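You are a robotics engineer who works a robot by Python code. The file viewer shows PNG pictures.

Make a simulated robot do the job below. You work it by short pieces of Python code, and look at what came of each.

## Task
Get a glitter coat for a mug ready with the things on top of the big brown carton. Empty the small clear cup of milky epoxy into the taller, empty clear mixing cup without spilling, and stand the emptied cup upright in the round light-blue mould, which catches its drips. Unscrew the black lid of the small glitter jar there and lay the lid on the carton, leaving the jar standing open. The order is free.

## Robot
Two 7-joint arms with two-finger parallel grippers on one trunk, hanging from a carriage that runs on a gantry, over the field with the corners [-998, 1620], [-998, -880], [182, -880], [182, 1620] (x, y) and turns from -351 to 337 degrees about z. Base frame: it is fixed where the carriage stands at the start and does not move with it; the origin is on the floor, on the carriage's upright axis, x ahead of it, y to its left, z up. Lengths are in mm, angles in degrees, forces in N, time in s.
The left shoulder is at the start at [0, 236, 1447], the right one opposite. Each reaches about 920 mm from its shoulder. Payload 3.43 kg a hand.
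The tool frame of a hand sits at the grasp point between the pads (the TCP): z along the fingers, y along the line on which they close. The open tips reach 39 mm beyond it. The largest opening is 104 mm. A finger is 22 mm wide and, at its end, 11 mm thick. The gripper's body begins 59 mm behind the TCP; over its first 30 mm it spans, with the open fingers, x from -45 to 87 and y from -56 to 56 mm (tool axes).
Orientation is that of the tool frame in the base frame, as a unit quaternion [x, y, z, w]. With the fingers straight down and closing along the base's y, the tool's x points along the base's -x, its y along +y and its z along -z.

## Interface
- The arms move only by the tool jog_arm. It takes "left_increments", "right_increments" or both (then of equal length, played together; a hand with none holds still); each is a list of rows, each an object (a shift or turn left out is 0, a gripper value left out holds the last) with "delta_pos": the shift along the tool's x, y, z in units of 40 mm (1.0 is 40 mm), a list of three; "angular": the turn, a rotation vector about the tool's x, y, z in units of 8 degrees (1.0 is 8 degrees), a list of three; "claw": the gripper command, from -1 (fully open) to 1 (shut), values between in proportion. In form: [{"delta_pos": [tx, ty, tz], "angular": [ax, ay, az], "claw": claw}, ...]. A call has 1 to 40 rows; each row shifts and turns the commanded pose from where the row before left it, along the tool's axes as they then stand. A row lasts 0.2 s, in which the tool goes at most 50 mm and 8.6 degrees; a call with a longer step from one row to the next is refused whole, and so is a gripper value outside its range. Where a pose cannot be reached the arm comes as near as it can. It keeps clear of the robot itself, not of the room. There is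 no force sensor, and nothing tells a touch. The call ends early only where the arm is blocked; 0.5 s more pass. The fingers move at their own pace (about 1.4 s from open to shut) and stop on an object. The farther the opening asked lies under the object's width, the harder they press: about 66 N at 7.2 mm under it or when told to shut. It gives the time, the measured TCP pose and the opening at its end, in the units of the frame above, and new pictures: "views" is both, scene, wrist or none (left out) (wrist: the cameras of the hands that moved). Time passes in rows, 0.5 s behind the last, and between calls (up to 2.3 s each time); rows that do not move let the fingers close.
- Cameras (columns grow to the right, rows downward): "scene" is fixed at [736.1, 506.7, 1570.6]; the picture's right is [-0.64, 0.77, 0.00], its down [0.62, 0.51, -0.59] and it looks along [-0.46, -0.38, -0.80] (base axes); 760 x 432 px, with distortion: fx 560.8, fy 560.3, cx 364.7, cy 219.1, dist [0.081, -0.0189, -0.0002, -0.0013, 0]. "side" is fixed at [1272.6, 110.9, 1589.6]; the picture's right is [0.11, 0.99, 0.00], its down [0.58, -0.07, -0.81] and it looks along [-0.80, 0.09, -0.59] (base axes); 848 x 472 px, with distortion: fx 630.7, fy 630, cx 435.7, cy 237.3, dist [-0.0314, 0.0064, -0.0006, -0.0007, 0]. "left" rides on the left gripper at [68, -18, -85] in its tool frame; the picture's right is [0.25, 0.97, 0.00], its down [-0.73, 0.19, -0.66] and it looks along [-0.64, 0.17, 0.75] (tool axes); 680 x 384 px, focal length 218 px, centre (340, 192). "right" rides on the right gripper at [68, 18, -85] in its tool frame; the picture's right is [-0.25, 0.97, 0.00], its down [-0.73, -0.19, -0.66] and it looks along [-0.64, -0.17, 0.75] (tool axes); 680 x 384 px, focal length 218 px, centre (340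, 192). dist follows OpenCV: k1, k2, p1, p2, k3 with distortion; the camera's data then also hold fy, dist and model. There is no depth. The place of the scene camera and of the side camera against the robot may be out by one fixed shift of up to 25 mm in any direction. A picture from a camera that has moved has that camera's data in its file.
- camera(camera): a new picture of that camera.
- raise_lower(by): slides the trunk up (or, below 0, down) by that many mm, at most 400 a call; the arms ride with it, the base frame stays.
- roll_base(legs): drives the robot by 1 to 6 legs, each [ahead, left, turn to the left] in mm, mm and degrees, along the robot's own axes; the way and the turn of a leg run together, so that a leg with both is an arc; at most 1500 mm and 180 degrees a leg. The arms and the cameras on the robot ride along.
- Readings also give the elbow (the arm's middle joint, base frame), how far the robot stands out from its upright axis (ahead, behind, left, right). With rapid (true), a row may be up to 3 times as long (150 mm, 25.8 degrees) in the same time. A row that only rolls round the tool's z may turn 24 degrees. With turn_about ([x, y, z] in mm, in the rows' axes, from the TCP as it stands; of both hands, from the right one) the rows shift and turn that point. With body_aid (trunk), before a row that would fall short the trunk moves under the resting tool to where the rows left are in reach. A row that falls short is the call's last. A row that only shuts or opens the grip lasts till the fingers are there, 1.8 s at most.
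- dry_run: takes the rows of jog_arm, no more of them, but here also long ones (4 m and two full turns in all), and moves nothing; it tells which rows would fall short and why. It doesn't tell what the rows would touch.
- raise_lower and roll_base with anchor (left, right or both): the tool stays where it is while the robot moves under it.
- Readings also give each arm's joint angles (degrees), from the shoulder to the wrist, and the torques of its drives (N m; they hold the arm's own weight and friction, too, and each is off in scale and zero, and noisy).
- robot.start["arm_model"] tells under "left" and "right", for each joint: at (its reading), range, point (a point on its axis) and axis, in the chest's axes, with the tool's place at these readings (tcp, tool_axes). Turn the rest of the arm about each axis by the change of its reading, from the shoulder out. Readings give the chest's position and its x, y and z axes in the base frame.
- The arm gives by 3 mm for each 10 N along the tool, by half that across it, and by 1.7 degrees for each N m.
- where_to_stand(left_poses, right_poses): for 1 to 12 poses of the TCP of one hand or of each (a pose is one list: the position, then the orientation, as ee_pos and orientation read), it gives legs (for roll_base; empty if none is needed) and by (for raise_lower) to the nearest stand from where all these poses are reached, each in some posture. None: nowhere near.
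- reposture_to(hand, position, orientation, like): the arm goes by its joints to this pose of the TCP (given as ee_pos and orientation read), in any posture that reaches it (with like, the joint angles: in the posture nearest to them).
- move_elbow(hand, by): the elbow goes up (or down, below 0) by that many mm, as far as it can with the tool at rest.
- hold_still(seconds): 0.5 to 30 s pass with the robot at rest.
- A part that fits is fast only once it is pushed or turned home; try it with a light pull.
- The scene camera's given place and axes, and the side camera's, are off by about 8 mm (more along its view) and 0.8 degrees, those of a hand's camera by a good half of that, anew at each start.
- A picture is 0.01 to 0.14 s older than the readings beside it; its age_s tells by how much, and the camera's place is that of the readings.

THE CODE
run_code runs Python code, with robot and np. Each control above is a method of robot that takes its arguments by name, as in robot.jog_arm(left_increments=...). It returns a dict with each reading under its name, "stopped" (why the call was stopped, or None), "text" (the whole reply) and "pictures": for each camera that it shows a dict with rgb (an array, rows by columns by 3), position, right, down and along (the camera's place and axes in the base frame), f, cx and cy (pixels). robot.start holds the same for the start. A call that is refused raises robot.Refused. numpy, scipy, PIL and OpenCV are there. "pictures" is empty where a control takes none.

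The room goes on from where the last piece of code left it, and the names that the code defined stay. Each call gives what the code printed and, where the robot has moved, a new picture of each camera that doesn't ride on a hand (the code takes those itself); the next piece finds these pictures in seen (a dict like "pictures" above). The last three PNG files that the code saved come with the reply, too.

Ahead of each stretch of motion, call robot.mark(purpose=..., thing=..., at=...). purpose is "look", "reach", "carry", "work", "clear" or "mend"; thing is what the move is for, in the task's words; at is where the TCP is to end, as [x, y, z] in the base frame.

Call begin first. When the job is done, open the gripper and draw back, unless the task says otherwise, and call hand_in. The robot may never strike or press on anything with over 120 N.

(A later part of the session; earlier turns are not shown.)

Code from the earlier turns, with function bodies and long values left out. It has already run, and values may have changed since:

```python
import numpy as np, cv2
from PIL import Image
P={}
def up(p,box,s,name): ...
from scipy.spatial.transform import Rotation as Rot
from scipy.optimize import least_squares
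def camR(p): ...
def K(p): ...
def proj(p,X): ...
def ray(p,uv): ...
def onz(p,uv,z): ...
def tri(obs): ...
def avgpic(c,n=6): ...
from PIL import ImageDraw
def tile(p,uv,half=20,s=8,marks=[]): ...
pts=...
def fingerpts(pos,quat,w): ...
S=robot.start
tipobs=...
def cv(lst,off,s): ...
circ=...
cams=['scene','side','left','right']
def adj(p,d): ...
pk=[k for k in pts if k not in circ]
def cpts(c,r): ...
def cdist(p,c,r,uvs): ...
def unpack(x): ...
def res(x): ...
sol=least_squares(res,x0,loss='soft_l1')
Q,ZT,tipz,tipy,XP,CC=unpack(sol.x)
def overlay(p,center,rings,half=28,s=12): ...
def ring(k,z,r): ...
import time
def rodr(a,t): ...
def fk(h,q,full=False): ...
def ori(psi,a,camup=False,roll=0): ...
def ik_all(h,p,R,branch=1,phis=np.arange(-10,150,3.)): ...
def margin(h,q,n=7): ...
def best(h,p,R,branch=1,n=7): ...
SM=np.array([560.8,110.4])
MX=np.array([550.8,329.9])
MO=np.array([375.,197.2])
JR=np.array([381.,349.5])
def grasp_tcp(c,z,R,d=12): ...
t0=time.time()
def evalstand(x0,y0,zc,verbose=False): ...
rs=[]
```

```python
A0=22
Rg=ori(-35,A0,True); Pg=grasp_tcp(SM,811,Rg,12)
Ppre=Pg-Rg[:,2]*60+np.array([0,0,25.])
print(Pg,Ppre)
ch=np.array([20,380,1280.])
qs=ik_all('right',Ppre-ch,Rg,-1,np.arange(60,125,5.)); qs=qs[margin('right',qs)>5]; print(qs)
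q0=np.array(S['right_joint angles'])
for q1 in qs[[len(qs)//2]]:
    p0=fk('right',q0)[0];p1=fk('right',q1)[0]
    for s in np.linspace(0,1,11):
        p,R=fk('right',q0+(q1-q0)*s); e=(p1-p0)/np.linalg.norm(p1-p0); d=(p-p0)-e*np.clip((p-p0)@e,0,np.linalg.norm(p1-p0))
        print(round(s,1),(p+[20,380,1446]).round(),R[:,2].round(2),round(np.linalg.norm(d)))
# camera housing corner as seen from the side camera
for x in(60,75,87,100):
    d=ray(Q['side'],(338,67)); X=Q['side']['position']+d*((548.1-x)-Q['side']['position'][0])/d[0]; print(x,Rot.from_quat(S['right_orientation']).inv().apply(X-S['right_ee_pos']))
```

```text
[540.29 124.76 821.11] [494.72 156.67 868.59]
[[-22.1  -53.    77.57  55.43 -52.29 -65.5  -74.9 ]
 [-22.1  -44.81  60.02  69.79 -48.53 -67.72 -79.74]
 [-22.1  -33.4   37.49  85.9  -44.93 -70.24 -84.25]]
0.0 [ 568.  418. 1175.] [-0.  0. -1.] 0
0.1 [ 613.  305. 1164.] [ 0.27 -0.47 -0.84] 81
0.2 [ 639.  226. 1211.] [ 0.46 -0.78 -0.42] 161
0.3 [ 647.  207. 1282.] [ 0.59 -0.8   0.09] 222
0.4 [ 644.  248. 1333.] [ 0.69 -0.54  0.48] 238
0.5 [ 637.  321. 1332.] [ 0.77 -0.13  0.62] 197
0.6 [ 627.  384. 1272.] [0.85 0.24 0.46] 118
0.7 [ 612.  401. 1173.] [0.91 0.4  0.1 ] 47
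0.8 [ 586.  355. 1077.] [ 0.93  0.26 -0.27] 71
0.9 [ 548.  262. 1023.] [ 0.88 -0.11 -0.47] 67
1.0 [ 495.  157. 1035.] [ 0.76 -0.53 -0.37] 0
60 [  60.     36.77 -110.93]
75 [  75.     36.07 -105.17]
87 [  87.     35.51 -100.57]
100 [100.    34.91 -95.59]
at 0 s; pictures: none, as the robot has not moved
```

```python
def mm(h,p,R,ch,br=1,n=7):
    qs=ik_all(h,p-ch,R,br,np.arange(20,175,2.5))
    if not len(qs): return (-99,None)
    m=margin(h,qs,n); return m.max(),qs[m.argmax()]
for ch in ([20,380,1280],[20,380,1200],[20,380,1120],[-60,380,1200],[-60,380,1120]):
    ch=np.array(ch,float); print('chest',ch,'pitch',[45,55,65,80,100,130,160,175,190])
    for ps in (-60,-30,0,30,60,75,90,105,120,135,150):
        g=[int(mm('right',grasp_tcp(SM,811,ori(ps,a)),ori(ps,a),ch)[0]) for a in(45,55,65)]
        pl=[int(mm('right',grasp_tcp(MO,814,ori(ps,a)),ori(ps,a),ch)[0]) for a in(45,55,65)]
        po=[int(mm('right',grasp_tcp(MX,875,ori(ps,a)),ori(ps,a),ch)[0]) for a in(45,55,65,80,100,130,160,175,190)]
        print('%4d'%ps,'grasp',' '.join('%3d'%v for v in g),'| pour',' '.join('%3d'%v for v in po),'| place',' '.join('%3d'%v for v in pl))
```

```text
chest [  20.  380. 1280.] pitch [45, 55, 65, 80, 100, 130, 160, 175, 190]
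 -60 grasp  42  34  28 | pour  41  38  35  31  20   1 -99 -99 -99 | place  37  33  29
 -30 grasp  23  13   5 | pour  30  23  18   9   1 -99 -99 -99 -99 | place  28  20  13
   0 grasp  -2   3  11 | pour   9   0   5  18  24 -99 -99 -99 -99 | place   1  -2   8
  30 grasp   5  -5   0 | pour  -6   3  12  28  27 -99 -99 -99 -99 | place   0 -12   2
  60 grasp   3  -5  -1 | pour   1  -9   4  25  27 -99 -99 -99 -99 | place   0  -8   0
  75 grasp  -2  -9   1 | pour   2  -7   3  23  29  18 -99 -99 -99 | place  -3  -8   4
  90 grasp -10  -2   5 | pour  -1  -8   4  25  33  21 -99 -99 -99 | place  -6   0  11
 105 grasp  -2   4  11 | pour  -9  -2  10  25  33  30  17 -99 -99 | place   6  11  15
 120 grasp -99  12  18 | pour  -2   7  14  25  37  41  39  30 -99 | place  12  14  19
 135 grasp -99 -99  21 | pour   7  13  18  26  37  49  48  44  32 | place   8  12  17
 150 grasp -99 -99  25 | pour -99  18  20  27  36  51  53  53  46 | place   1   8  13
chest [  20.  380. 1200.] pitch [45, 55, 65, 80, 100, 130, 160, 175, 190]
 -60 grasp  31  24  18 | pour  30  28  24  22  18   6  -9 -99 -99 | place  26  22  18
 -30 grasp  14   6   3 | pour  20  14   8   7   6   1 -99 -99 -99 | place  19  12   4
   0 grasp   1  10  19 | pour   1   6  17  25  17 -99 -99 -99 -99 | place  -5   5  16
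  30 grasp  -1  -5   7 | pour   0  11  22  30  16 -99 -99 -99 -99 | place  -6  -4  11
  60 grasp  -1  -7   6 | pour  -4  -1  13  26  16   4 -99 -99 -99 | place  -4  -5  12
  75 grasp  -6  -2  12 | pour  -3  -2  15  26  19   3 -99 -99 -99 | place  -8   1  15
  90 grasp  -3   7  16 | pour  -5   1  14  25  23  11 -99 -99 -99 | place   4   9  15
 105 grasp   8  13  17 | pour  -3   8  15  25  24  21  17  12 -99 | place   6  11  15
 120 grasp  11  14  19 | pour   6  11  17  22  26  31  35  34  28 | place  -1   1   8
 135 grasp -99   8  16 | pour   5  11  15  22  29  41  52  50  47 | place  -9  -3   1
 150 grasp -99   9  11 | pour   4   4   9  18  29  49  54  54  55 | place -24 -10  -2
chest [  20.  380. 1120.] pitch [45, 55, 65, 80, 100, 130, 160, 175, 190]
 -60 grasp  20  15  10 | pour  22  19  16  14  11   3  -7 -10 -99 | place  14  10   9
 -30 grasp   5   5  15 | pour  10   5   9   7   6 -11 -99 -99 -99 | place  10   3  11
   0 grasp   9  18  28 | pour   8  19  24  20   4 -99 -99 -99 -99 | place   1  12  20
  30 grasp  -7   1  18 | pour   7  19  27  21   2 -99 -99 -99 -99 | place -11   3  20
  60 grasp  -6   2  15 | pour  -9   7  18  18   6   0 -99 -99 -99 | place  -9   9  16
  75 grasp  -6   8  16 | pour  -7   7  17  17   7  -7 -99 -99 -99 | place   2   8  14
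  90 grasp   4  10  16 | pour  -7   9  14  17  12  -1  -2 -99 -99 | place   4   7   7
 105 grasp   4   8  15 | pour   1   8  15  17  13  13  10   7   3 | place -10  -7  -4
 120 grasp  -2   0   8 | pour   6   8  11  12  15  23  31  32  34 | place -28 -18 -16
 135 grasp   0  -3   2 | pour  -5  -3   1  11  17  31  47  53  52 | place -39 -30 -26
 150 grasp -99  -6   0 | pour  -6 -10  -3   6  19  38  58  53  54 | place -41 -31 -29
chest [ -60.  380. 1200.] pitch [45, 55, 65, 80, 100, 130, 160, 175, 190]
 -60 grasp  34  28  23 | pour  34  30  27  23  18  -4 -99 -99 -99 | place  30  26  20
 -30 grasp  15   8   1 | pour  23  19  12   3   0 -99 -99 -99 -99 | place  18  12   5
   0 grasp   2   9  16 | pour   0   6  14  24  22 -99 -99 -99 -99 | place   2  11  22
  30 grasp   1  -7   3 | pour  -3   7  17  30  22 -99 -99 -99 -99 | place  -6  -2  13
  60 grasp   0  -9   2 | pour   0  -6   6  25  26 -99 -99 -99 -99 | place  -2  -5  12
  75 grasp  -4  -9   2 | pour  -1  -7   5  26  25 -99 -99 -99 -99 | place  -6   0  14
  90 grasp  -7  -4   6 | pour  -5  -6   6  25  28 -99 -99 -99 -99 | place   0   9  15
 105 grasp -99  -3  10 | pour  -7  -1   8  25  29  30 -99 -99 -99 | place   5  12  17
 120 grasp -99 -99   9 | pour -99   0  12  26  31  39  30  18 -99 | place   8  10  14
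 135 grasp -99 -99 -99 | pour -99 -99  13  26  34  48  45  44  30 | place  -6   7   9
 150 grasp -99 -99 -99 | pour -99 -99 -99  25  36  51  58  50  47 | place -12   0   6
chest [ -60.  380. 1120.] pitch [45, 55, 65, 80, 100, 130, 160, 175, 190]
 -60 grasp  27  21  15 | pour  24  23  19  16  12   5 -99 -99 -99 | place  18  13   9
 -30 grasp   7   1   9 | pour  15  12   6   8   8 -99 -99 -99 -99 | place  10   4  14
   0 grasp   7  15  23 | pour   5  16  23  25  13 -99 -99 -99 -99 | place  10  21  30
  30 grasp  -5  -1  11 | pour   2  14  24  30  13 -99 -99 -99 -99 | place  -7   8  23
  60 grasp  -3  -4  11 | pour  -4   0  15  26  16 -99 -99 -99 -99 | place  -7   7  17
  75 grasp  -8  -1  11 | pour  -5   0  15  26  15 -99 -99 -99 -99 | place  -5   8  14
  90 grasp  -6   4  14 | pour  -8   1  15  22  19  17 -99 -99 -99 | place   2   9   9
 105 grasp -99  11  16 | pour  -5   8  14  21  20  22  17 -99 -99 | place   3   2   5
 120 grasp -99 -99  16 | pour   0  12  16  18  21  29  38  32  25 | place  -5  -5  -2
 135 grasp -99 -99 -99 | pour -99 -99  14  16  25  39  50  47  46 | place -26 -13  -7
 150 grasp -99 -99 -99 | pour -99 -99 -99  16  26  46  55  59  52 | place -30 -28  -7
at 0 s; pictures: none, as the robot has not moved
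```

```python
def ev2(x0,y0,zc,a0=60,verbose=False):
    ch=np.array([x0,y0,zc],float); out={}
    def over(psis,f):
        r=[(f(ps),ps) for ps in psis]; return max(r,key=lambda t:t[0][0])
    g=lambda c,z,R,d=16: mm('right',grasp_tcp(c,z,R,d),R,ch)
    out['grasp']=over([105,115,125,135],lambda ps:g(SM,816,ori(ps,a0)))
    out['pour0']=over([115,125],lambda ps:g(MX-[-15,25],890,ori(ps,a0)))
    out['pour1']=over([115,125],lambda ps:min([g(MX,880,ori(ps,a)) for a in(100,140,185)],key=lambda t:t[0]))
    out['place']=over([105,115,125],lambda ps:min(g(MO,819,ori(ps,a0)),g(MO,870,ori(ps,a0)),key=lambda t:t[0]))
    out['hold']=over([-30,-15],lambda ps:min(g(JR,808,ori(ps,15,True),12),g(JR,820,ori(ps,15,True),-45),key=lambda t:t[0]))
    out['lid']=(mm('left',np.r_[JR,880],ori(0,90),ch,1,6),0)
    if verbose:
        for k,v in out.items(): print(k,v[1],round(v[0][0]),v[0][1])
    return min(v[0][0] for v in out.values()),[int(v[0][0]) for v in out.values()]
rs=[]
for x0 in(0,40,80):
  for y0 in(320,380,440,500):
    for zc in(1200,1240,1280,1320):
        r=ev2(x0,y0,zc); rs.append((round(r[0]),x0,y0,zc,r[1]))
rs.sort(reverse=True)
for r in rs[:25]: print(r)
ev2(*rs[0][1:4],verbose=True)
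```

```text
(15, 80, 440, 1320, [23, 15, 36, 15, 27, 31])
(15, 80, 380, 1320, [21, 15, 32, 15, 25, 31])
(15, 40, 440, 1320, [17, 15, 30, 16, 34, 31])
(15, 40, 380, 1280, [21, 15, 32, 15, 31, 29])
(14, 80, 500, 1320, [24, 17, 37, 13, 25, 31])
(14, 80, 380, 1280, [18, 15, 32, 14, 25, 26])
(13, 80, 320, 1280, [20, 12, 22, 14, 24, 26])
(13, 80, 320, 1240, [17, 13, 25, 12, 23, 21])
(13, 40, 380, 1320, [18, 12, 17, 16, 31, 31])
(13, 40, 320, 1240, [18, 13, 22, 12, 29, 21])
(13, 0, 380, 1280, [12, 13, 18, 14, 37, 31])
(11, 40, 440, 1280, [20, 15, 36, 10, 34, 31])
(11, 40, 320, 1200, [16, 13, 28, 10, 29, 11])
(11, 0, 380, 1240, [21, 15, 31, 11, 37, 23])
(11, 0, 320, 1200, [18, 14, 27, 10, 34, 15])
(10, 40, 380, 1240, [18, 15, 30, 9, 31, 21])
(9, 80, 440, 1280, [19, 15, 31, 8, 27, 31])
(9, 40, 500, 1320, [8, 17, 37, 14, 28, 31])
(9, 0, 440, 1280, [8, 15, 30, 12, 38, 31])
(8, 80, 380, 1240, [17, 15, 25, 8, 23, 21])
(7, 80, 320, 1200, [15, 13, 22, 7, 20, 10])
(7, 40, 500, 1280, [22, 17, 34, 6, 27, 31])
(6, 0, 440, 1240, [20, 15, 32, 6, 36, 26])
(5, 0, 380, 1200, [16, 15, 30, 4, 37, 16])
(4, 40, 440, 1240, [17, 14, 28, 3, 32, 24])
grasp 135 24 [ 17.46  26.36  26.73  29.41 140.03 140.24 -25.11]
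pour0 125 15 [ -0.36   7.3   48.67  39.03 148.98 144.24   4.24]
pour1 125 36 [-43.65  10.44  10.46  49.1   44.91 124.1   66.17]
place 105 16 [ 20.47 -50.44  71.85  73.59 148.15 145.02   2.82]
hold -30 27 [-79.95 -37.79  38.36  74.43  61.98 131.96  61.98]
lid 0 31 [-47.32 -12.21  38.29  78.92 131.2  132.72 178.52]
at 0 s; pictures: none, as the robot has not moved
```

```python
from scipy.spatial.transform import Slerp
def claw(w): return float(np.clip(1-w/52.,-1,1))
def mkrows(start,poses,widths=None):
    p,R=start; rows=[]
    for i,(p1,R1) in enumerate(poses):
        r={'delta_pos':(R.T@(p1-p)/40).tolist(),'angular':(np.degrees(Rot.from_matrix(R.T@R1).as_rotvec())/8).tolist()}
        if widths is not None and widths[i] is not None: r['claw']=claw(widths[i])
        rows.append(r); p,R=p1,R1
    return rows
def pose(r,h): return np.array(r[h+'_ee_pos'],float),Rot.from_quat(r[h+'_orientation']).as_matrix()
A0=60;D=16;PS=120
def gp(c,z,ps,a,d=D):
    R=ori(ps,a); return grasp_tcp(c,z,R,d),R
def pourpose(lip,ps,th,a0=A0,d=D,rl=24.3):
    # lip: world point of the pouring lip; th: cup tilt
    f=np.array([np.cos(np.radians(ps)),np.sin(np.radians(ps)),0]); t=np.radians(th)
    cen=np.array(lip)-rl*(f*np.cos(t)-np.array([0,0,1.])*np.sin(t)); R=ori(ps,a0+th)
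    return cen-R[:,2]*(39-d),R
def hp(z=808,ps=-25,a=15,d=12):
    R=ori(ps,a,True); return grasp_tcp(JR,z,R,d),R
path=[gp(SM,817,PS,A0,-45),gp(SM,817,PS,A0),gp(SM,880,PS,A0)]
path+=[pourpose(np.r_[MX,z],PS,t) for z,t in[(885,0),(865,40),(856,70),(856,100),(865,125),(865,70),(885,0)]]
path+=[gp(MO,880,PS,A0),gp(MO,821,PS,A0),gp(MO,821,PS,A0,-45),(np.array([330,300,930.]),ori(-40,70,True)),hp(830,d=-45),hp()]
sh=np.array([48,398,-146.])
r=robot.dry_run(right_increments=mkrows(pose(S,'right'),[(p-sh,R) for p,R in path]))
print(r['text']); print(r.keys())
```

```text
every row is in reach
dict_keys(['stopped', 'text', 'every row is in reach', 'pictures'])
at 0 s; pictures: scene, side
```

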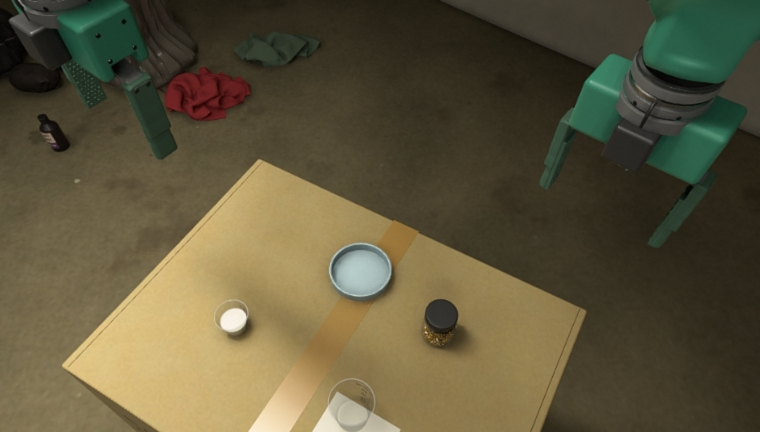

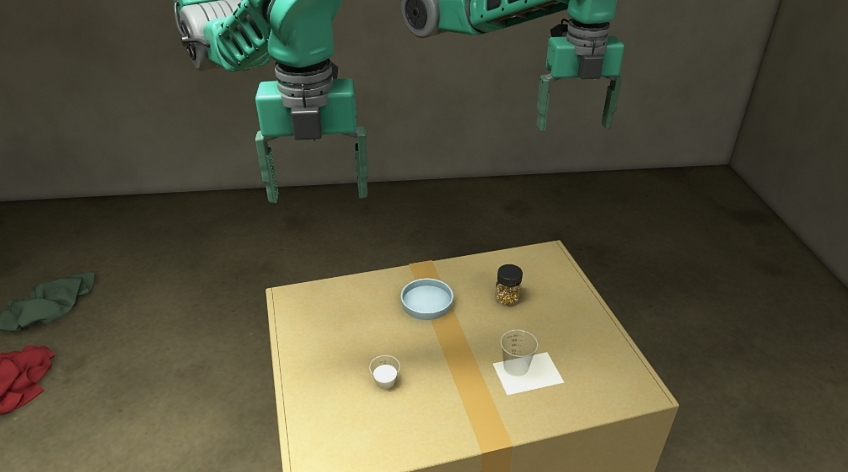

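```python
Pg,Rg=gp(SM,817,PS,A0)
robot.mark(purpose='reach',thing='small clear cup of epoxy',at=Pg.round().tolist())
r=robot.roll_base(legs=[[48,398,0]],anchor='right'); print(r['text'])
if not r['stopped']:
    r=robot.raise_lower(by=-146); print(r['text'])
last=r
```

```text
t: 8.5
left_ee_pos: [357.8, 852.2, 1134.5]
left_orientation: [0.003, 1.0, 0.001, -0.001]
left_grip_width: 103.9
left_joint angles: [36.2, -41.3, 78.1, 78.7, 113.8, 155.1, 77.6]
left_joint torques: [1.27, 9.76, 20.17, 8.24, 0.08, 0.44, 0.15]
left_elbow: [67.8, 645.1, 1218.2]
right_ee_pos: [550.1, 32.9, 1175.7]
right_orientation: [0.002, 1.0, 0.0, 0.0]
right_grip_width: 103.9
right_joint angles: [14.0, 0.5, 63.9, 52.8, 108.9, 160.6, 95.0]
right_joint torques: [-2.82, 17.09, 18.28, 10.67, -0.36, -0.13, -0.14]
right_elbow: [209.7, 118.3, 1253.3]
trunk travel left (down, up): [-623.0, 17.0]
robot x, y, heading: [51.0, 397.3, -0.3]
stands out: [552.0, 176.0, 524.0, 426.0]
chest position: [50.6, 397.6, 1449.9]
chest axes: [[1.0, -0.0059, 0.0], [0.0059, 1.0, 0.0001], [0.0, -0.0001, 1.0]]
t: 10.8
left_ee_pos: [357.6, 852.0, 990.0]
left_orientation: [0.003, 1.0, 0.001, -0.001]
left_grip_width: 103.9
left_joint angles: [36.2, -40.4, 76.3, 79.7, 113.4, 155.5, 77.3]
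left_joint torques: [0.64, 10.09, 19.94, 8.03, 0.24, 0.16, 0.24]
left_elbow: [71.2, 643.6, 1076.0]
right_ee_pos: [549.4, 33.5, 1031.2]
right_orientation: [0.002, 1.0, 0.0, 0.0]
right_grip_width: 103.9
right_joint angles: [14.0, 0.8, 62.4, 54.1, 108.6, 160.9, 94.7]
right_joint torques: [-2.84, 17.31, 17.74, 11.16, -0.05, -0.28, -0.12]
right_elbow: [208.9, 118.8, 1107.5]
trunk travel left (down, up): [-477.0, 163.0]
robot x, y, heading: [51.0, 397.3, -0.3]
stands out: [551.0, 175.0, 524.0, 426.0]
chest position: [52.0, 394.8, 1306.7]
chest axes: [[1.0, -0.0059, 0.0], [0.0059, 1.0, 0.0], [0.0, 0.0, 1.0]]
at 11 s; pictures: scene, side
```

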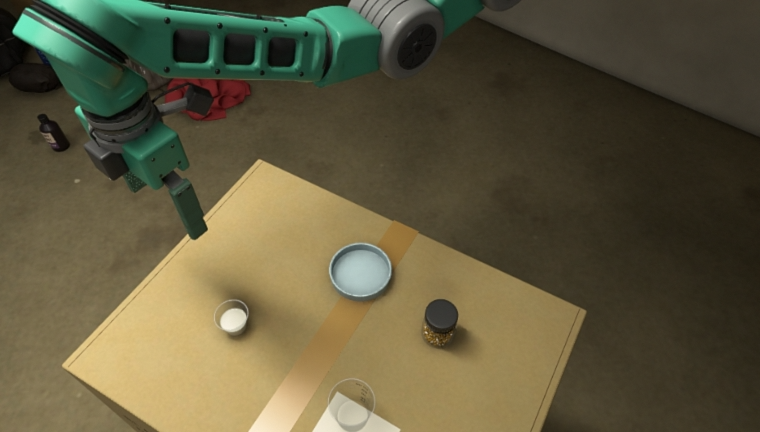

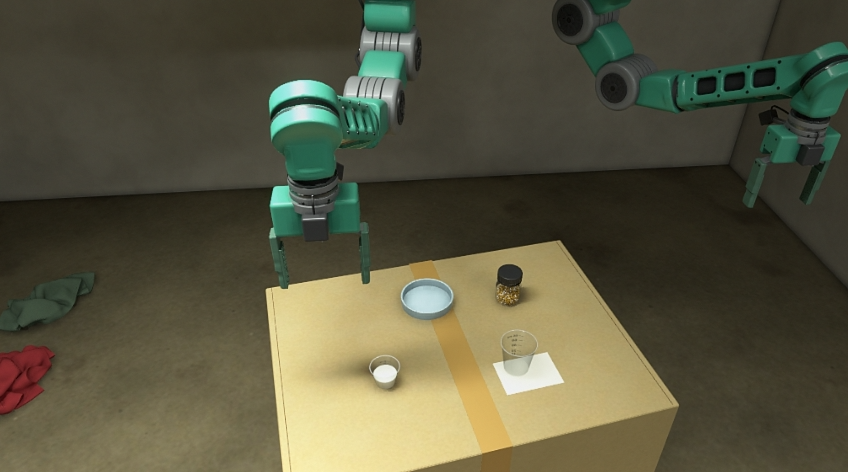

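```python
P0=dict(P); Q0=dict(Q); DX=sol.x[:24].reshape(4,6).copy()
# hand-camera corrections expressed in the tool frame
HC={}
for i,h in((2,'left'),(3,'right')):
    Rt=Rot.from_quat(S[h+'_orientation']); HC[h]=np.r_[Rt.inv().apply(DX[i,:3]),Rt.inv().apply(DX[i,3:])]
def getpic(c,rd=None,n=4):
    p=avgpic(c,n)
    if c in('scene','side'): q=adj(p,DX[cams.index(c)])
    else:
        Rt=Rot.from_quat(rd[c+'_orientation']); q=adj(p,np.r_[Rt.apply(HC[c][:3]),Rt.apply(HC[c][3:])])
    q['raw']=p; q['rd']=rd; return q
V1={c:getpic(c,last) for c in cams}
def drawn(p,rings=[],ptsw=[],s=2,box=None):
    im=Image.fromarray(p['rgb']); box=box or (0,0,im.width,im.height); im=im.crop(box); im=im.resize((im.width*s,im.height*s),Image.BICUBIC); d=ImageDraw.Draw(im)
    W=[cpts(c,r)[::6] for c,r in rings]+([np.array(ptsw)] if len(ptsw) else [])
    for X in W:
        X=X[(X-p['position'])@p['along']>5]
        if not len(X): continue
        for u,v in proj(p,X):
            x=(u-box[0])*s;y=(v-box[1])*s; d.ellipse((x-1.3,y-1.3,x+1.3,y+1.3),fill=(255,0,0))
    return im
RINGS=[(CC[k][:3],CC[k][3]) for k in CC]
drawn(V1['right'],RINGS,list(XP.values())).save('a.png')
pr,Rr=pose(last,'right')
cam_pts=[pr+Rr@np.array(v) for v in[(68,18,-85),(87,18,-59),(87,18,-89),(100,18,-100),(87,35,-120)]]
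drawn(V1['scene'],[],list(fingerpts(pr,last['right_orientation'],106))+cam_pts,6,(60,60,260,250)).save('b.png')
pl_,Rl_=pose(last,'left')
cam_pts=[pl_+Rl_@np.array(v) for v in[(68,-18,-85),(87,-18,-59),(87,-18,-89),(100,-18,-100),(87,-35,-120)]]
W=Image.new('RGB',(1540,980))
W.paste(drawn(V1['side'],[],list(fingerpts(pl_,last['left_orientation'],106))+cam_pts,7,(738,80,848,220)),(0,0))
W.paste(drawn(V1['side'],[],list(fingerpts(pr,last['right_orientation'],106)),7,(265,160,375,300)),(770,0)); W.save('c.png')
```

```text
at 11 s; pictures: a.png, b.png, c.png
```

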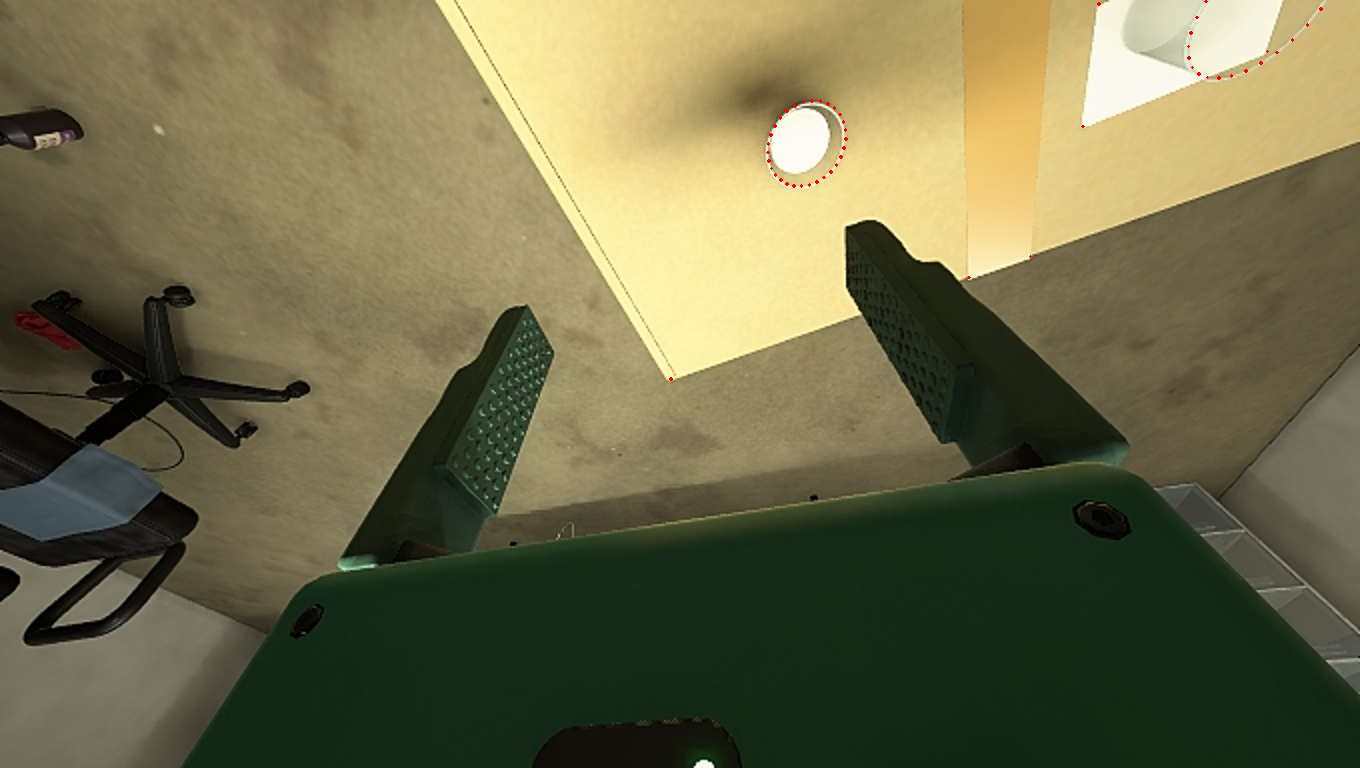

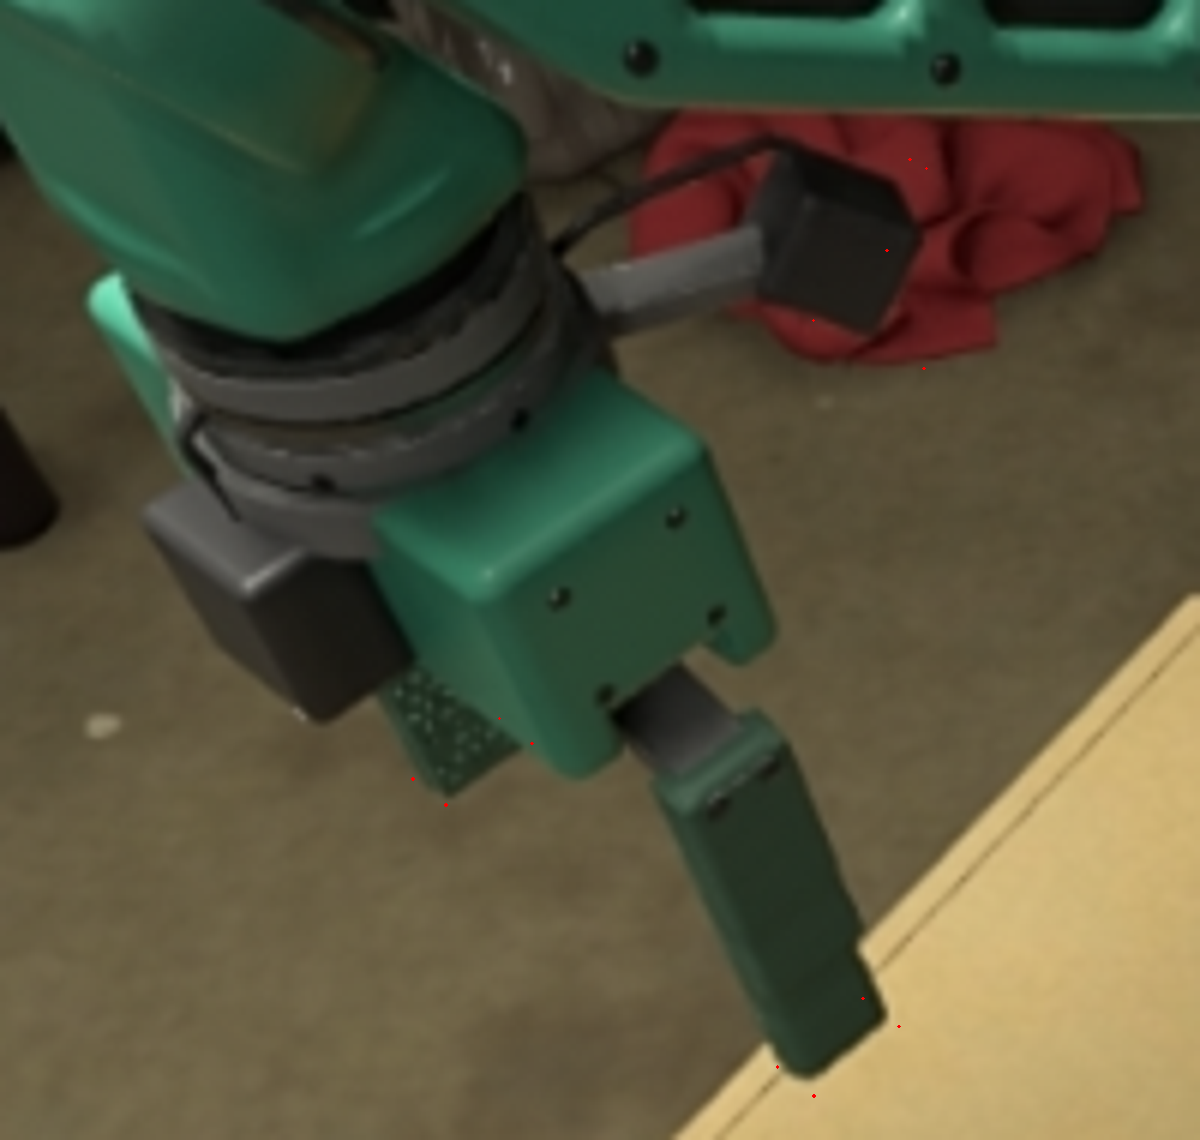

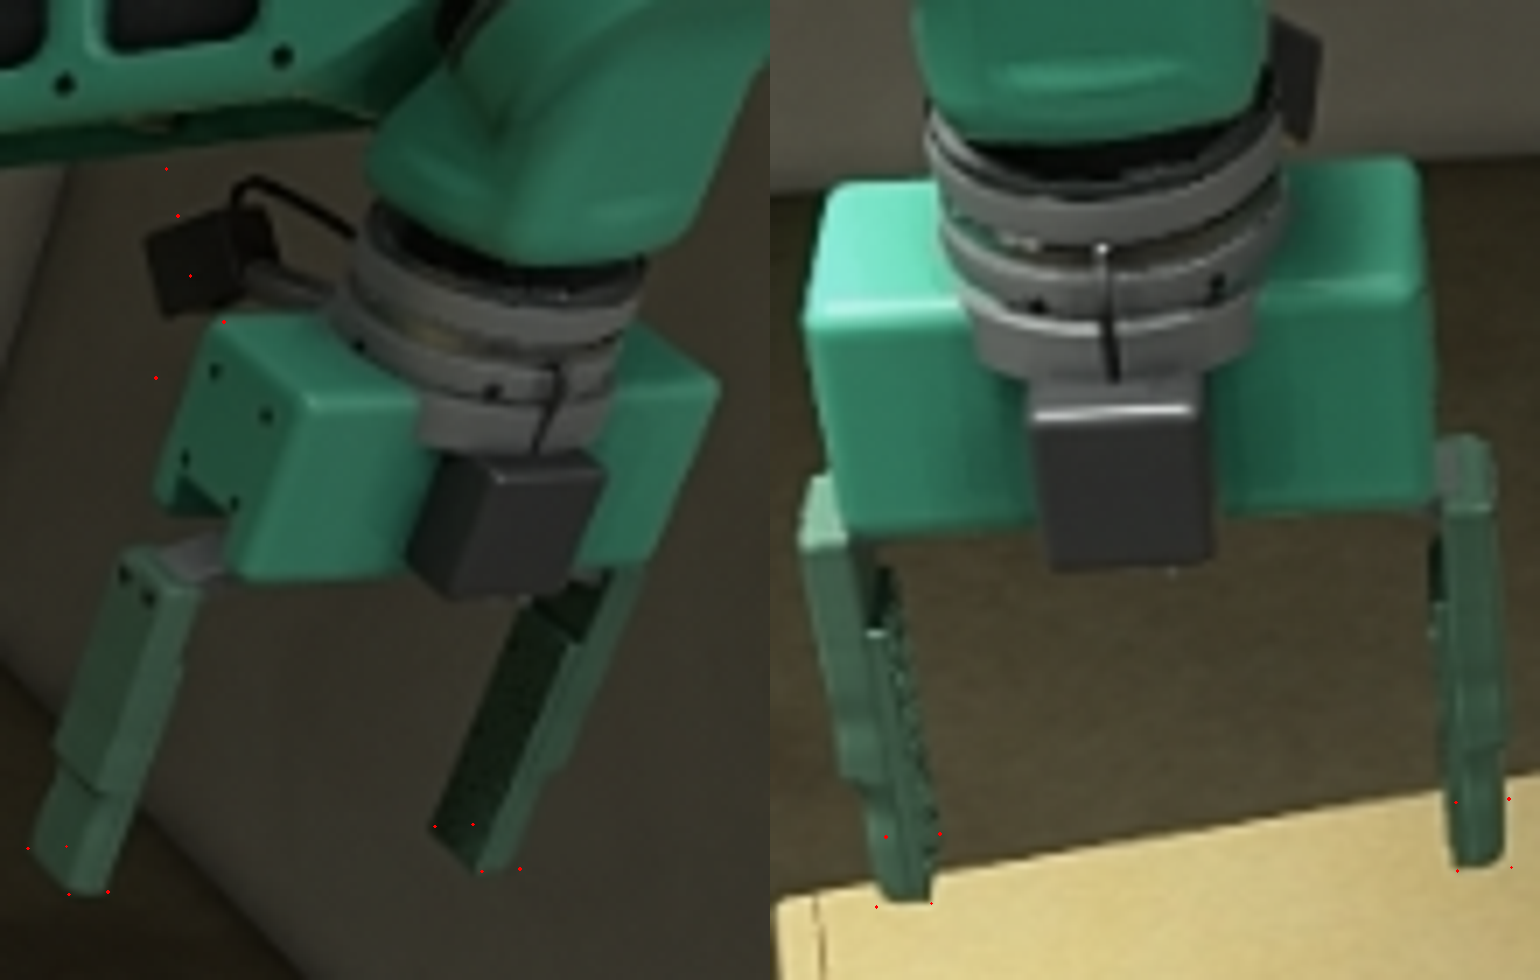

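```python
def sstep(s): s=np.clip(s,0,1); return s*s*(3-2*s)
def ease(n,f=0.25):
    # trapezoid-like smooth profile, n samples ending at 1
    t=(np.arange(n)+.5)/n; v=np.minimum(1,np.minimum(t,1-t)/f); v=np.sin(v*np.pi/2); s=np.cumsum(v); return s/s[-1]
def bez(P_,s):
    P_=[np.array(p,float) for p in P_]
    while len(P_)>1: P_=[a*(1-s)+b*s for a,b in zip(P_[:-1],P_[1:])]
    return P_[0]
def slerp(R0,R1,s): return R0@Rot.from_rotvec(Rot.from_matrix(R0.T@R1).as_rotvec()*s).as_matrix()
def stepinfo(rows): return max(np.linalg.norm(r['delta_pos']) for r in rows)*40, max(np.linalg.norm(r['angular']) for r in rows)*8
def brief(r):
    print('stopped:',r['stopped'],'t',r['t'])
    for h in('left','right'): print(h,r[h+'_ee_pos'],r[h+'_orientation'],'w',r[h+'_grip_width'],'q',r[h+'_joint angles'],'tau',r[h+'_joint torques'])
    print('chest',r['chest position'])
def err(r,h,tgt):
    p,R=pose(r,h); return (p-tgt[0]).round(1),np.degrees(Rot.from_matrix(R@tgt[1].T).as_rotvec()).round(2)
st=pose(last,'right'); pre=gp(SM,817,PS,A0,-25)
n=21; poses=[(bez([st[0],pre[0]-pre[1][:,2]*60,pre[0]],s),slerp(st[1],pre[1],s)) for s in ease(n)]
rows=mkrows(st,poses,[76]*n); print(stepinfo(rows))
d=robot.dry_run(right_increments=rows); print(d['text'])
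if 'every row' in d['text']:
    last=robot.jog_arm(right_increments=rows); brief(last); print(err(last,'right',pre))
    V2={c:getpic(c,last) for c in('right','side','scene')}
    drawn(V2['right'],RINGS+[ring('small',780,16),ring('small',801,19.5)],list(XP.values()),3,(100,0,640,330)).save('a.png')
```

```text
(np.float64(12.09234754690145), np.float64(7.11645889867563))
every row is in reach
stopped: None t 15.3
left [357.6, 852.2, 989.5] [0.003, 1.0, 0.001, -0.001] w 103.9 q [36.2, -40.2, 75.7, 80.0, 113.8, 155.1, 77.6] tau [0.66, 10.86, 20.13, 7.89, 0.07, 0.36, 0.13]
right [575.8, 83.1, 872.5] [0.836, -0.485, -0.223, -0.13] w 76.6 q [16.1, 26.0, 35.6, 24.7, 149.0, 137.7, -5.7] tau [-3.2, 21.76, 18.2, 10.3, 0.25, 0.34, -0.16]
chest [50.3, 396.2, 1308.7]
(array([-1. ,  0.4,  0.1]), array([-0.05, -0.1 , -0.26]))
at 15 s; pictures: scene, side, a.png
```

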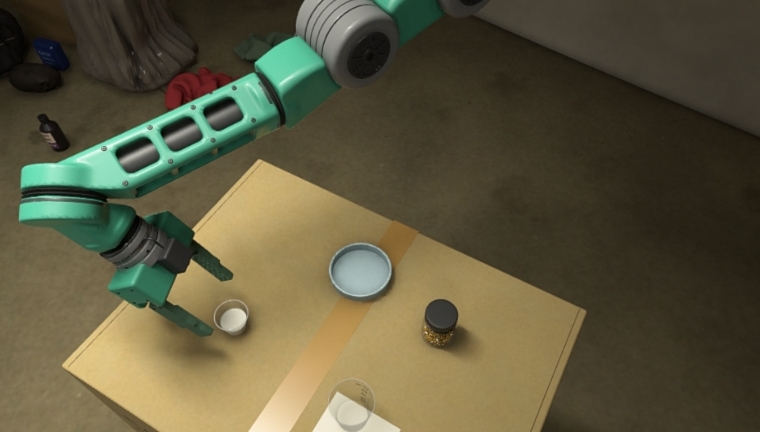

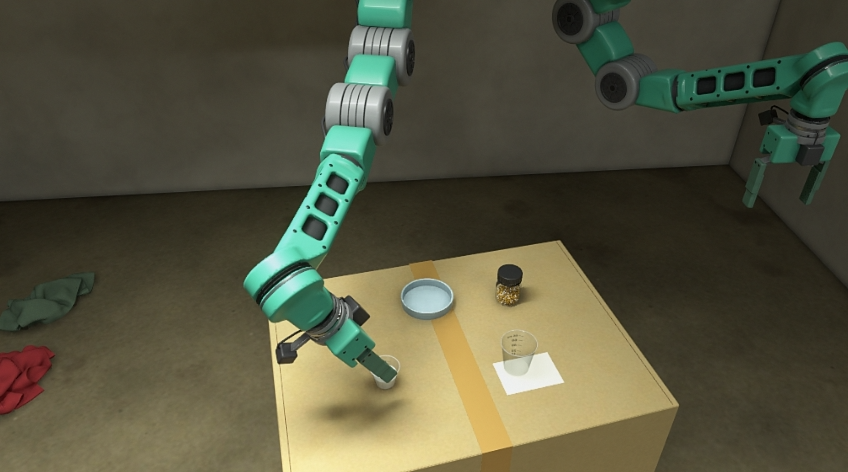

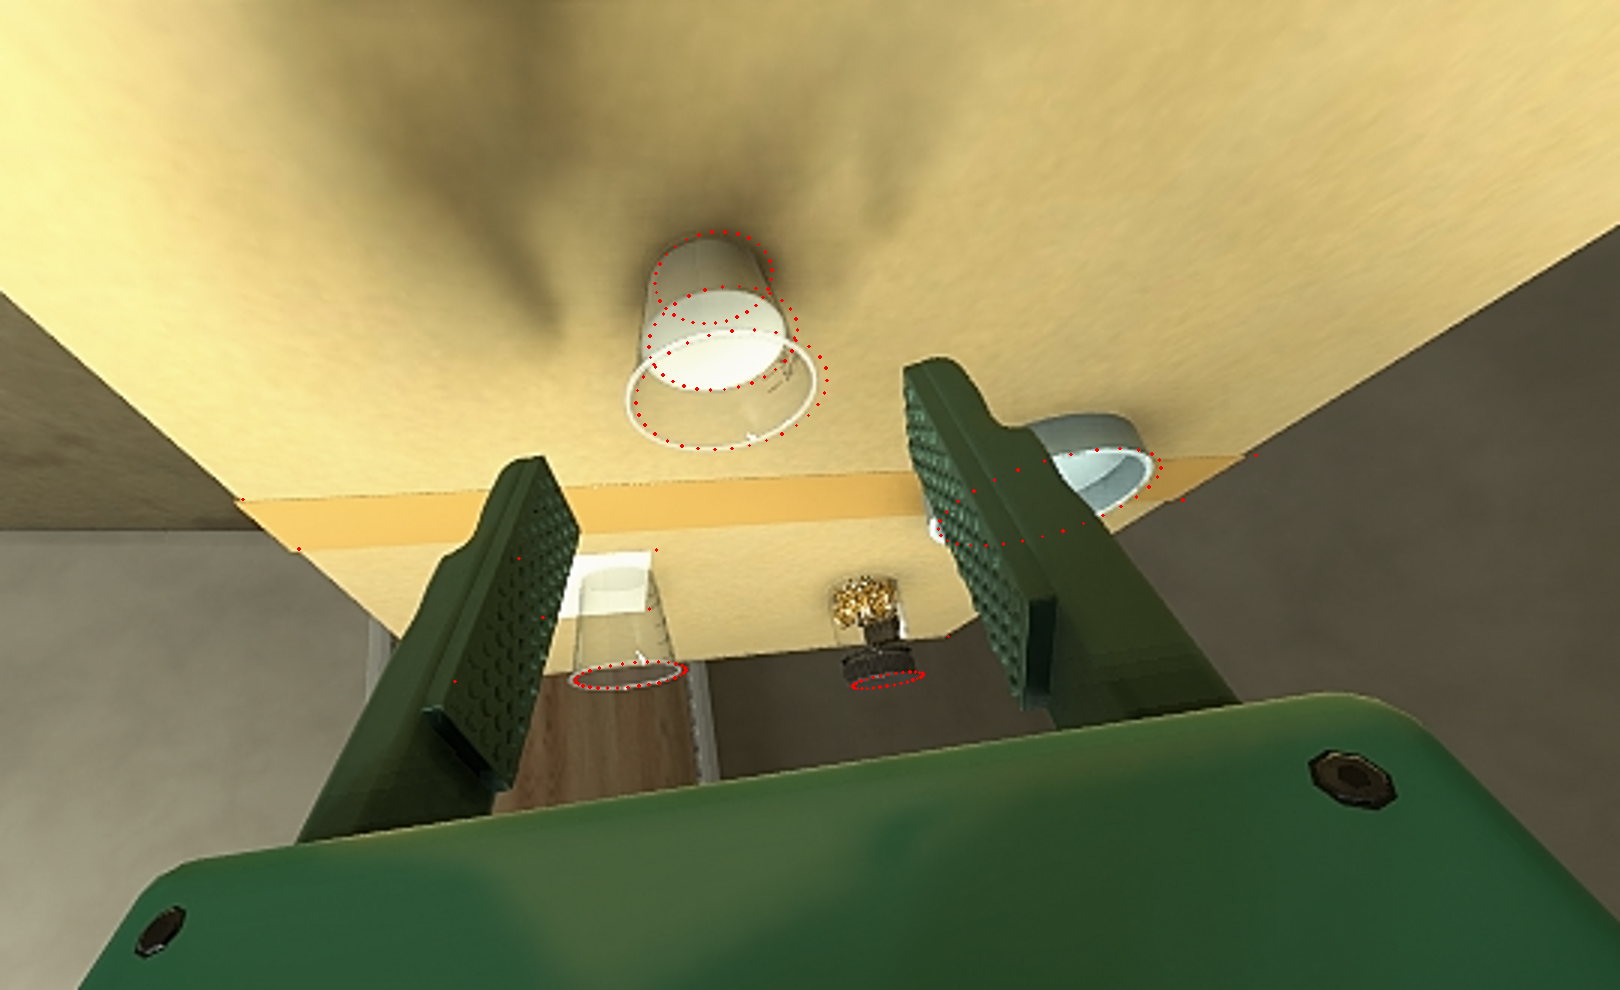

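```python
from scipy.ndimage import map_coordinates
def refine(p,c,r,mode='ridge',span=5,step=6,sel=None):
    C=proj(p,cpts(c,r)); g=p['rgb'].astype(float); g=g[...,2] if mode=='ridge' else g.mean(2); out=[]
    cen=C.mean(0)
    for i in range(0,180,step):
        t=C[i+1]-C[i-1 if i else 179]; nn=np.array([t[1],-t[0]]); nn/=np.linalg.norm(nn)
        if nn@(C[i]-cen)<0: nn=-nn
        s=np.arange(-span,span+.01,.1); X=C[i]+s[:,None]*nn
        f=lambda o: map_coordinates(g,[(X+o*nn)[:,1]-.5,(X+o*nn)[:,0]-.5],order=3,mode='nearest')
        sc=np.minimum(f(0)-f(1.5),f(0)-f(-1.5)) if mode=='ridge' else (f(.7)-f(-.7))*(1 if mode=='darkin' else -1)
        j=sc.argmax()
        if sc[j]>10 and 0<j<len(s)-1 and (sel is None or sel(X[j])): out.append(tuple(X[j]))
    return out
views={ 'scene':dict(cam='scene',raw=P0['scene']),'side':dict(cam='side',raw=P0['side']),
 'left':dict(cam='left',raw=P0['left'],rd=S),'right':dict(cam='right',raw=P0['right'],rd=S),
 'r1':dict(cam='right',raw=V1['right']['raw'],rd=V1['right']['rd']),'r2':dict(cam='right',raw=V2['right']['raw'],rd=V2['right']['rd'])}
o2=lambda x,y:(100+x/3,y/3)
for k,uv in {'t3':(234,501),'t4':(292,552),'t1':(1246,456),'t2':(1177,501),'p1':(650,552),'p2':(644,611),'B':(947,636)}.items(): pts[k]['r2']=o2(*uv)
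for k,uv in {'D':(671,380),'t3':(968,279),'t4':(1031,258),'p4':(1083,127),'p1':(1098,4)}.items(): pts[k]['r1']=(uv[0]/2,uv[1]/2)
circ['small']['r2']=refine(V2['right'],CC['small'][:3],24.1,step=12)
circ['small']['r1']=refine(V1['right'],CC['small'][:3],24.1,span=1.5,step=15)
circ['mix']['r2']=[o2(570,680),o2(684,670),o2(625,688)]
circ['mix']['right']=circ['mix']['right'][:1]+circ['mix']['right'][2:]
circ['lid']['r2']=[o2(843,683),o2(915,672),o2(875,688)]
circ['mould']['r2']=[o2(1151,466),o2(1110,451),o2(1110,505)]
tips=[(c,h,S,sy,xx,uv) for c,h,sy,xx,uv in tipobs]+[('r2','right',last,-1,11,o2(543,456)),('r2','right',last,-1,-11,o2(580,530)),('r2','right',last,1,11,o2(904,368))]
def BA():
    vk=[k for k in views if 'rd' in views[k]]
    def unp(x):
        Qv={}
        for k,v in views.items():
            i=cams.index(v['cam']); d=x[6*i:6*i+6]
            if 'rd' in v:
                Rt=Rot.from_quat(v['rd'][v['cam']+'_orientation']); j=vk.index(k); d=np.r_[Rt.apply(d[:3]),Rt.apply(d[3:])]+x[len(x)-6*len(vk)+6*j:][:6]
            Qv[k]=adj(v['raw'],d)
        n=27; XP={k:np.array([x[n+2*i],x[n+2*i+1],x[24]+(0.5 if k[0] in 'tp' else 0)]) for i,k in enumerate(pk)}; n+=2*len(pk)
        return Qv,XP,{k:x[n+4*i:n+4*i+4] for i,k in enumerate(circ)}
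    def rs(x):
        Qv,XP,CC=unp(x); r=[]
        r+=list((x[0:3]+x[6:9])/2/13)+list((x[0:3]-x[6:9])/9)+list(x[3:6]/.6)+list(x[9:12]/.6)
        r+=list(x[12:15]/3)+list(x[15:18]/.4)+list(x[18:21]/3)+list(x[21:24]/.4)+[(x[25]-39),(x[26]-.5)]
        e=x[len(x)-6*len(vk):].reshape(-1,6); r+=list((e/[.6,.6,.6,.15,.15,.15]).ravel())
        for k in pk:
            for c,uv in pts[k].items(): r+=list((proj(Qv[c],XP[k])[0]-uv)/(0.5 if k[0] in 'tp' else 1))
        for c,h,rd,sy,xx,uv in tips:
            X=np.array(rd[h+'_ee_pos'])+Rot.from_quat(rd[h+'_orientation']).apply([xx,sy*(rd[h+'_grip_width']/2+x[26]),x[25]])
            q=Qv[c]
            if c in vk: q=adj(q,-e[vk.index(c)])
            r+=list((proj(q,X)[0]-uv)/1.0)
        for k in circ:
            for c,uvs in circ[k].items():
                if len(uvs): r+=list(np.array(cdist(Qv[c],CC[k][:3],CC[k][3],np.array(uvs)))/0.5)
        return np.array(r)
    x0=np.r_[DX[:2].ravel(),HC['left'],HC['right'],ZT,39,.5,np.concatenate([XP[k][:2] for k in pk]),np.concatenate([CC[k] for k in circ]),np.zeros(6*len(vk))]
    s=least_squares(rs,x0,loss='soft_l1',max_nfev=25); return s,unp(s.x)
s2,(Qv,XP,CC)=BA(); DX[:2]=s2.x[:12].reshape(2,6); HC={'left':s2.x[12:18],'right':s2.x[18:24]}; ZT=s2.x[24]
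print(s2.x[:24].reshape(4,6),s2.x[24:27],s2.x[-24:].reshape(-1,6),CC,np.sqrt((s2.fun**2).mean()),sep='\n')
RINGS=[(CC[k][:3],CC[k][3]) for k in CC]
drawn(Qv['r2'],RINGS+[ring('small',ZT,15.5),ring('small',801,19.5),ring('lid',831,22.7),ring('lid',ZT,23)],list(XP.values()),7,(270,60,430,240)).save('a.png')
drawn(Qv['r2'],[],[],16,(365,180,425,240)).save('b.png')
```

```text
[[-15.77 -10.22 -14.76  -0.03  -0.49   0.04]
 [-17.91  -2.6   -7.45   0.51  -0.37   0.16]
 [ -1.7    2.64   4.18  -0.19  -0.15  -0.08]
 [  4.2   -0.21  -6.13  -0.16   0.48   0.16]]
[779.71  38.98   1.32]
[[ 0.14 -0.21 -0.07 -0.02 -0.03 -0.01]
 [ 0.05 -0.14 -0.06 -0.04 -0.02  0.01]
 [-0.12  0.12 -0.16  0.01  0.07 -0.08]
 [-0.17 -0.2   0.43 -0.01  0.05  0.17]]
{'mould': array([375.81, 198.02, 797.53,  47.95]), 'lid': array([381.5 , 350.13, 846.58,  22.86]), 'small': array([561.51, 110.88, 817.23,  23.88]), 'mix': array([551.28, 330.58, 838.06,  29.9 ])}
0.9845300239521528
at 15 s; pictures: a.png, b.png
```

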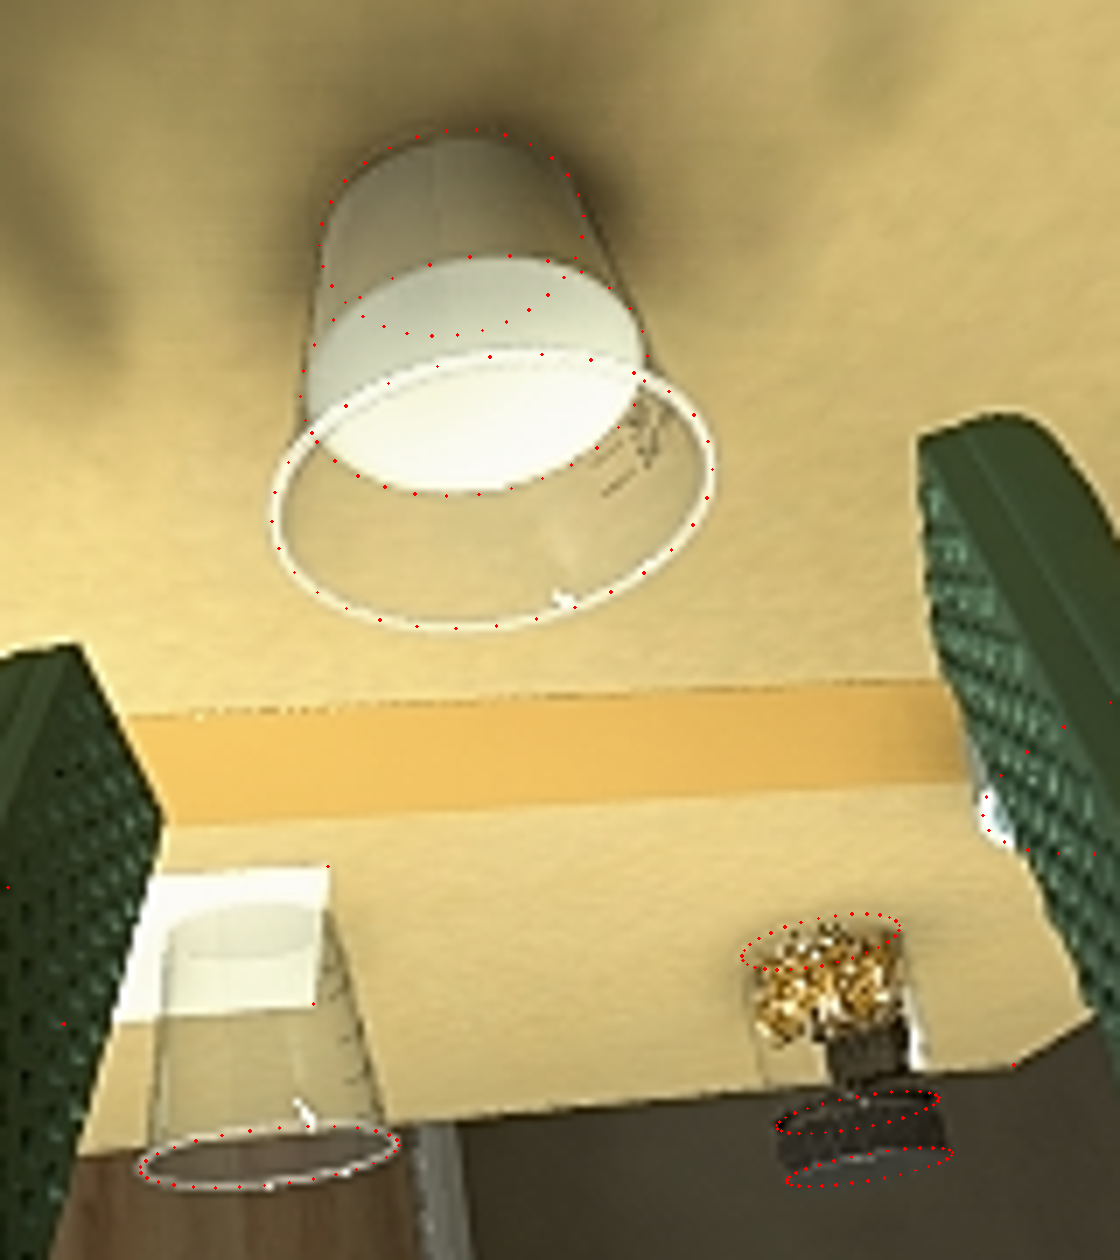

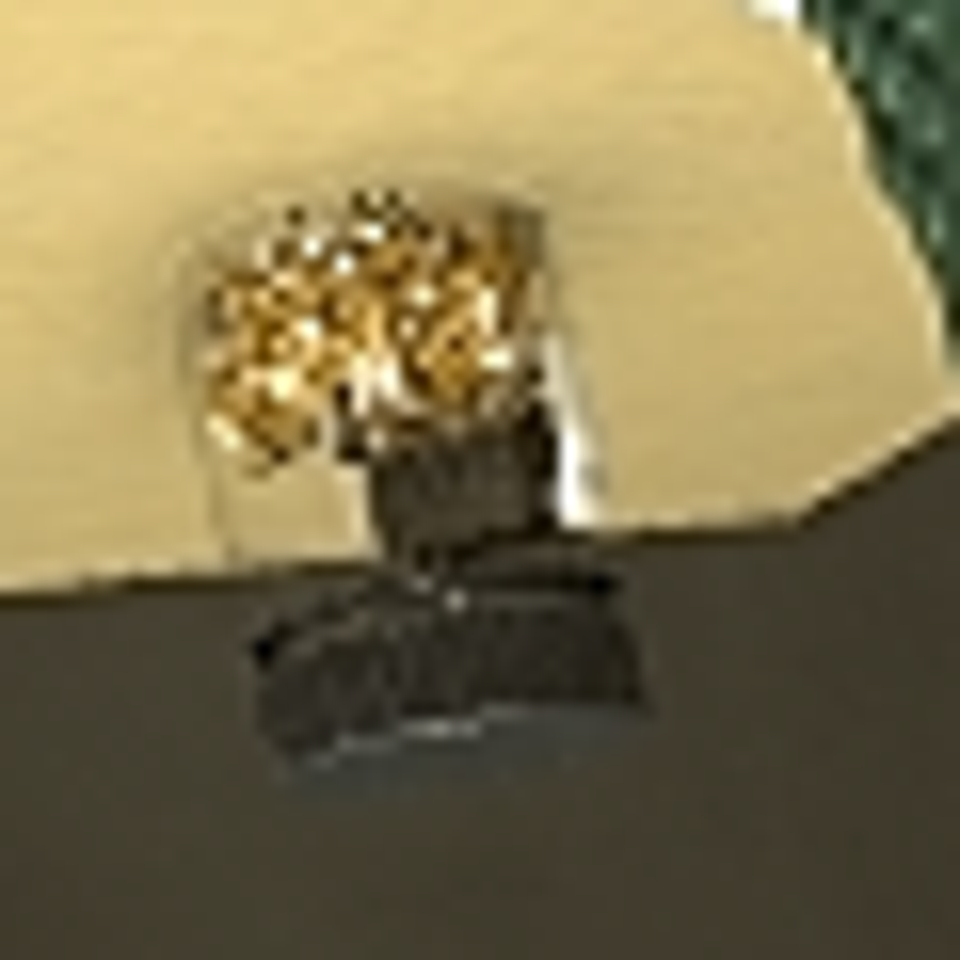

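```python
SM=CC['small'][:2].copy();MX=CC['mix'][:2].copy();MO=CC['mould'][:2].copy();JR=CC['lid'][:2].copy()
st=pose(last,'right'); G=gp(SM,817,PS,A0)
n=5; poses=[(st[0]+(G[0]-st[0])*s,slerp(st[1],G[1],s)) for s in ease(n,.4)]
rows=mkrows(st,poses,[66]*n)+[{'claw':claw(45.2)},{}]
last=robot.jog_arm(right_increments=rows); brief(last); print(err(last,'right',G))
V3={c:getpic(c,last) for c in('right','side','scene')}
drawn(V3['right'],RINGS+[ring('small',ZT,15.5)],[],5,(220,60,480,280)).save('a.png')
```

```text
stopped: None t 17.8
left [357.5, 852.2, 989.5] [0.003, 1.0, 0.001, -0.001] w 103.9 q [36.2, -40.2, 75.7, 80.0, 113.8, 155.1, 77.6] tau [0.75, 10.4, 19.8, 8.25, 0.13, 0.38, 0.14]
right [567.6, 99.9, 836.5] [0.838, -0.481, -0.225, -0.128] w 45.1 q [14.6, 24.7, 31.7, 26.9, 152.9, 132.0, -2.0] tau [-2.4, 21.89, 17.33, 10.6, 0.39, 0.34, -0.15]
chest [50.2, 396.2, 1308.6]
(array([ 0.3, -1. , -0.4]), array([-0.06,  0.09,  0.32]))
at 18 s; pictures: scene, side, a.png
```

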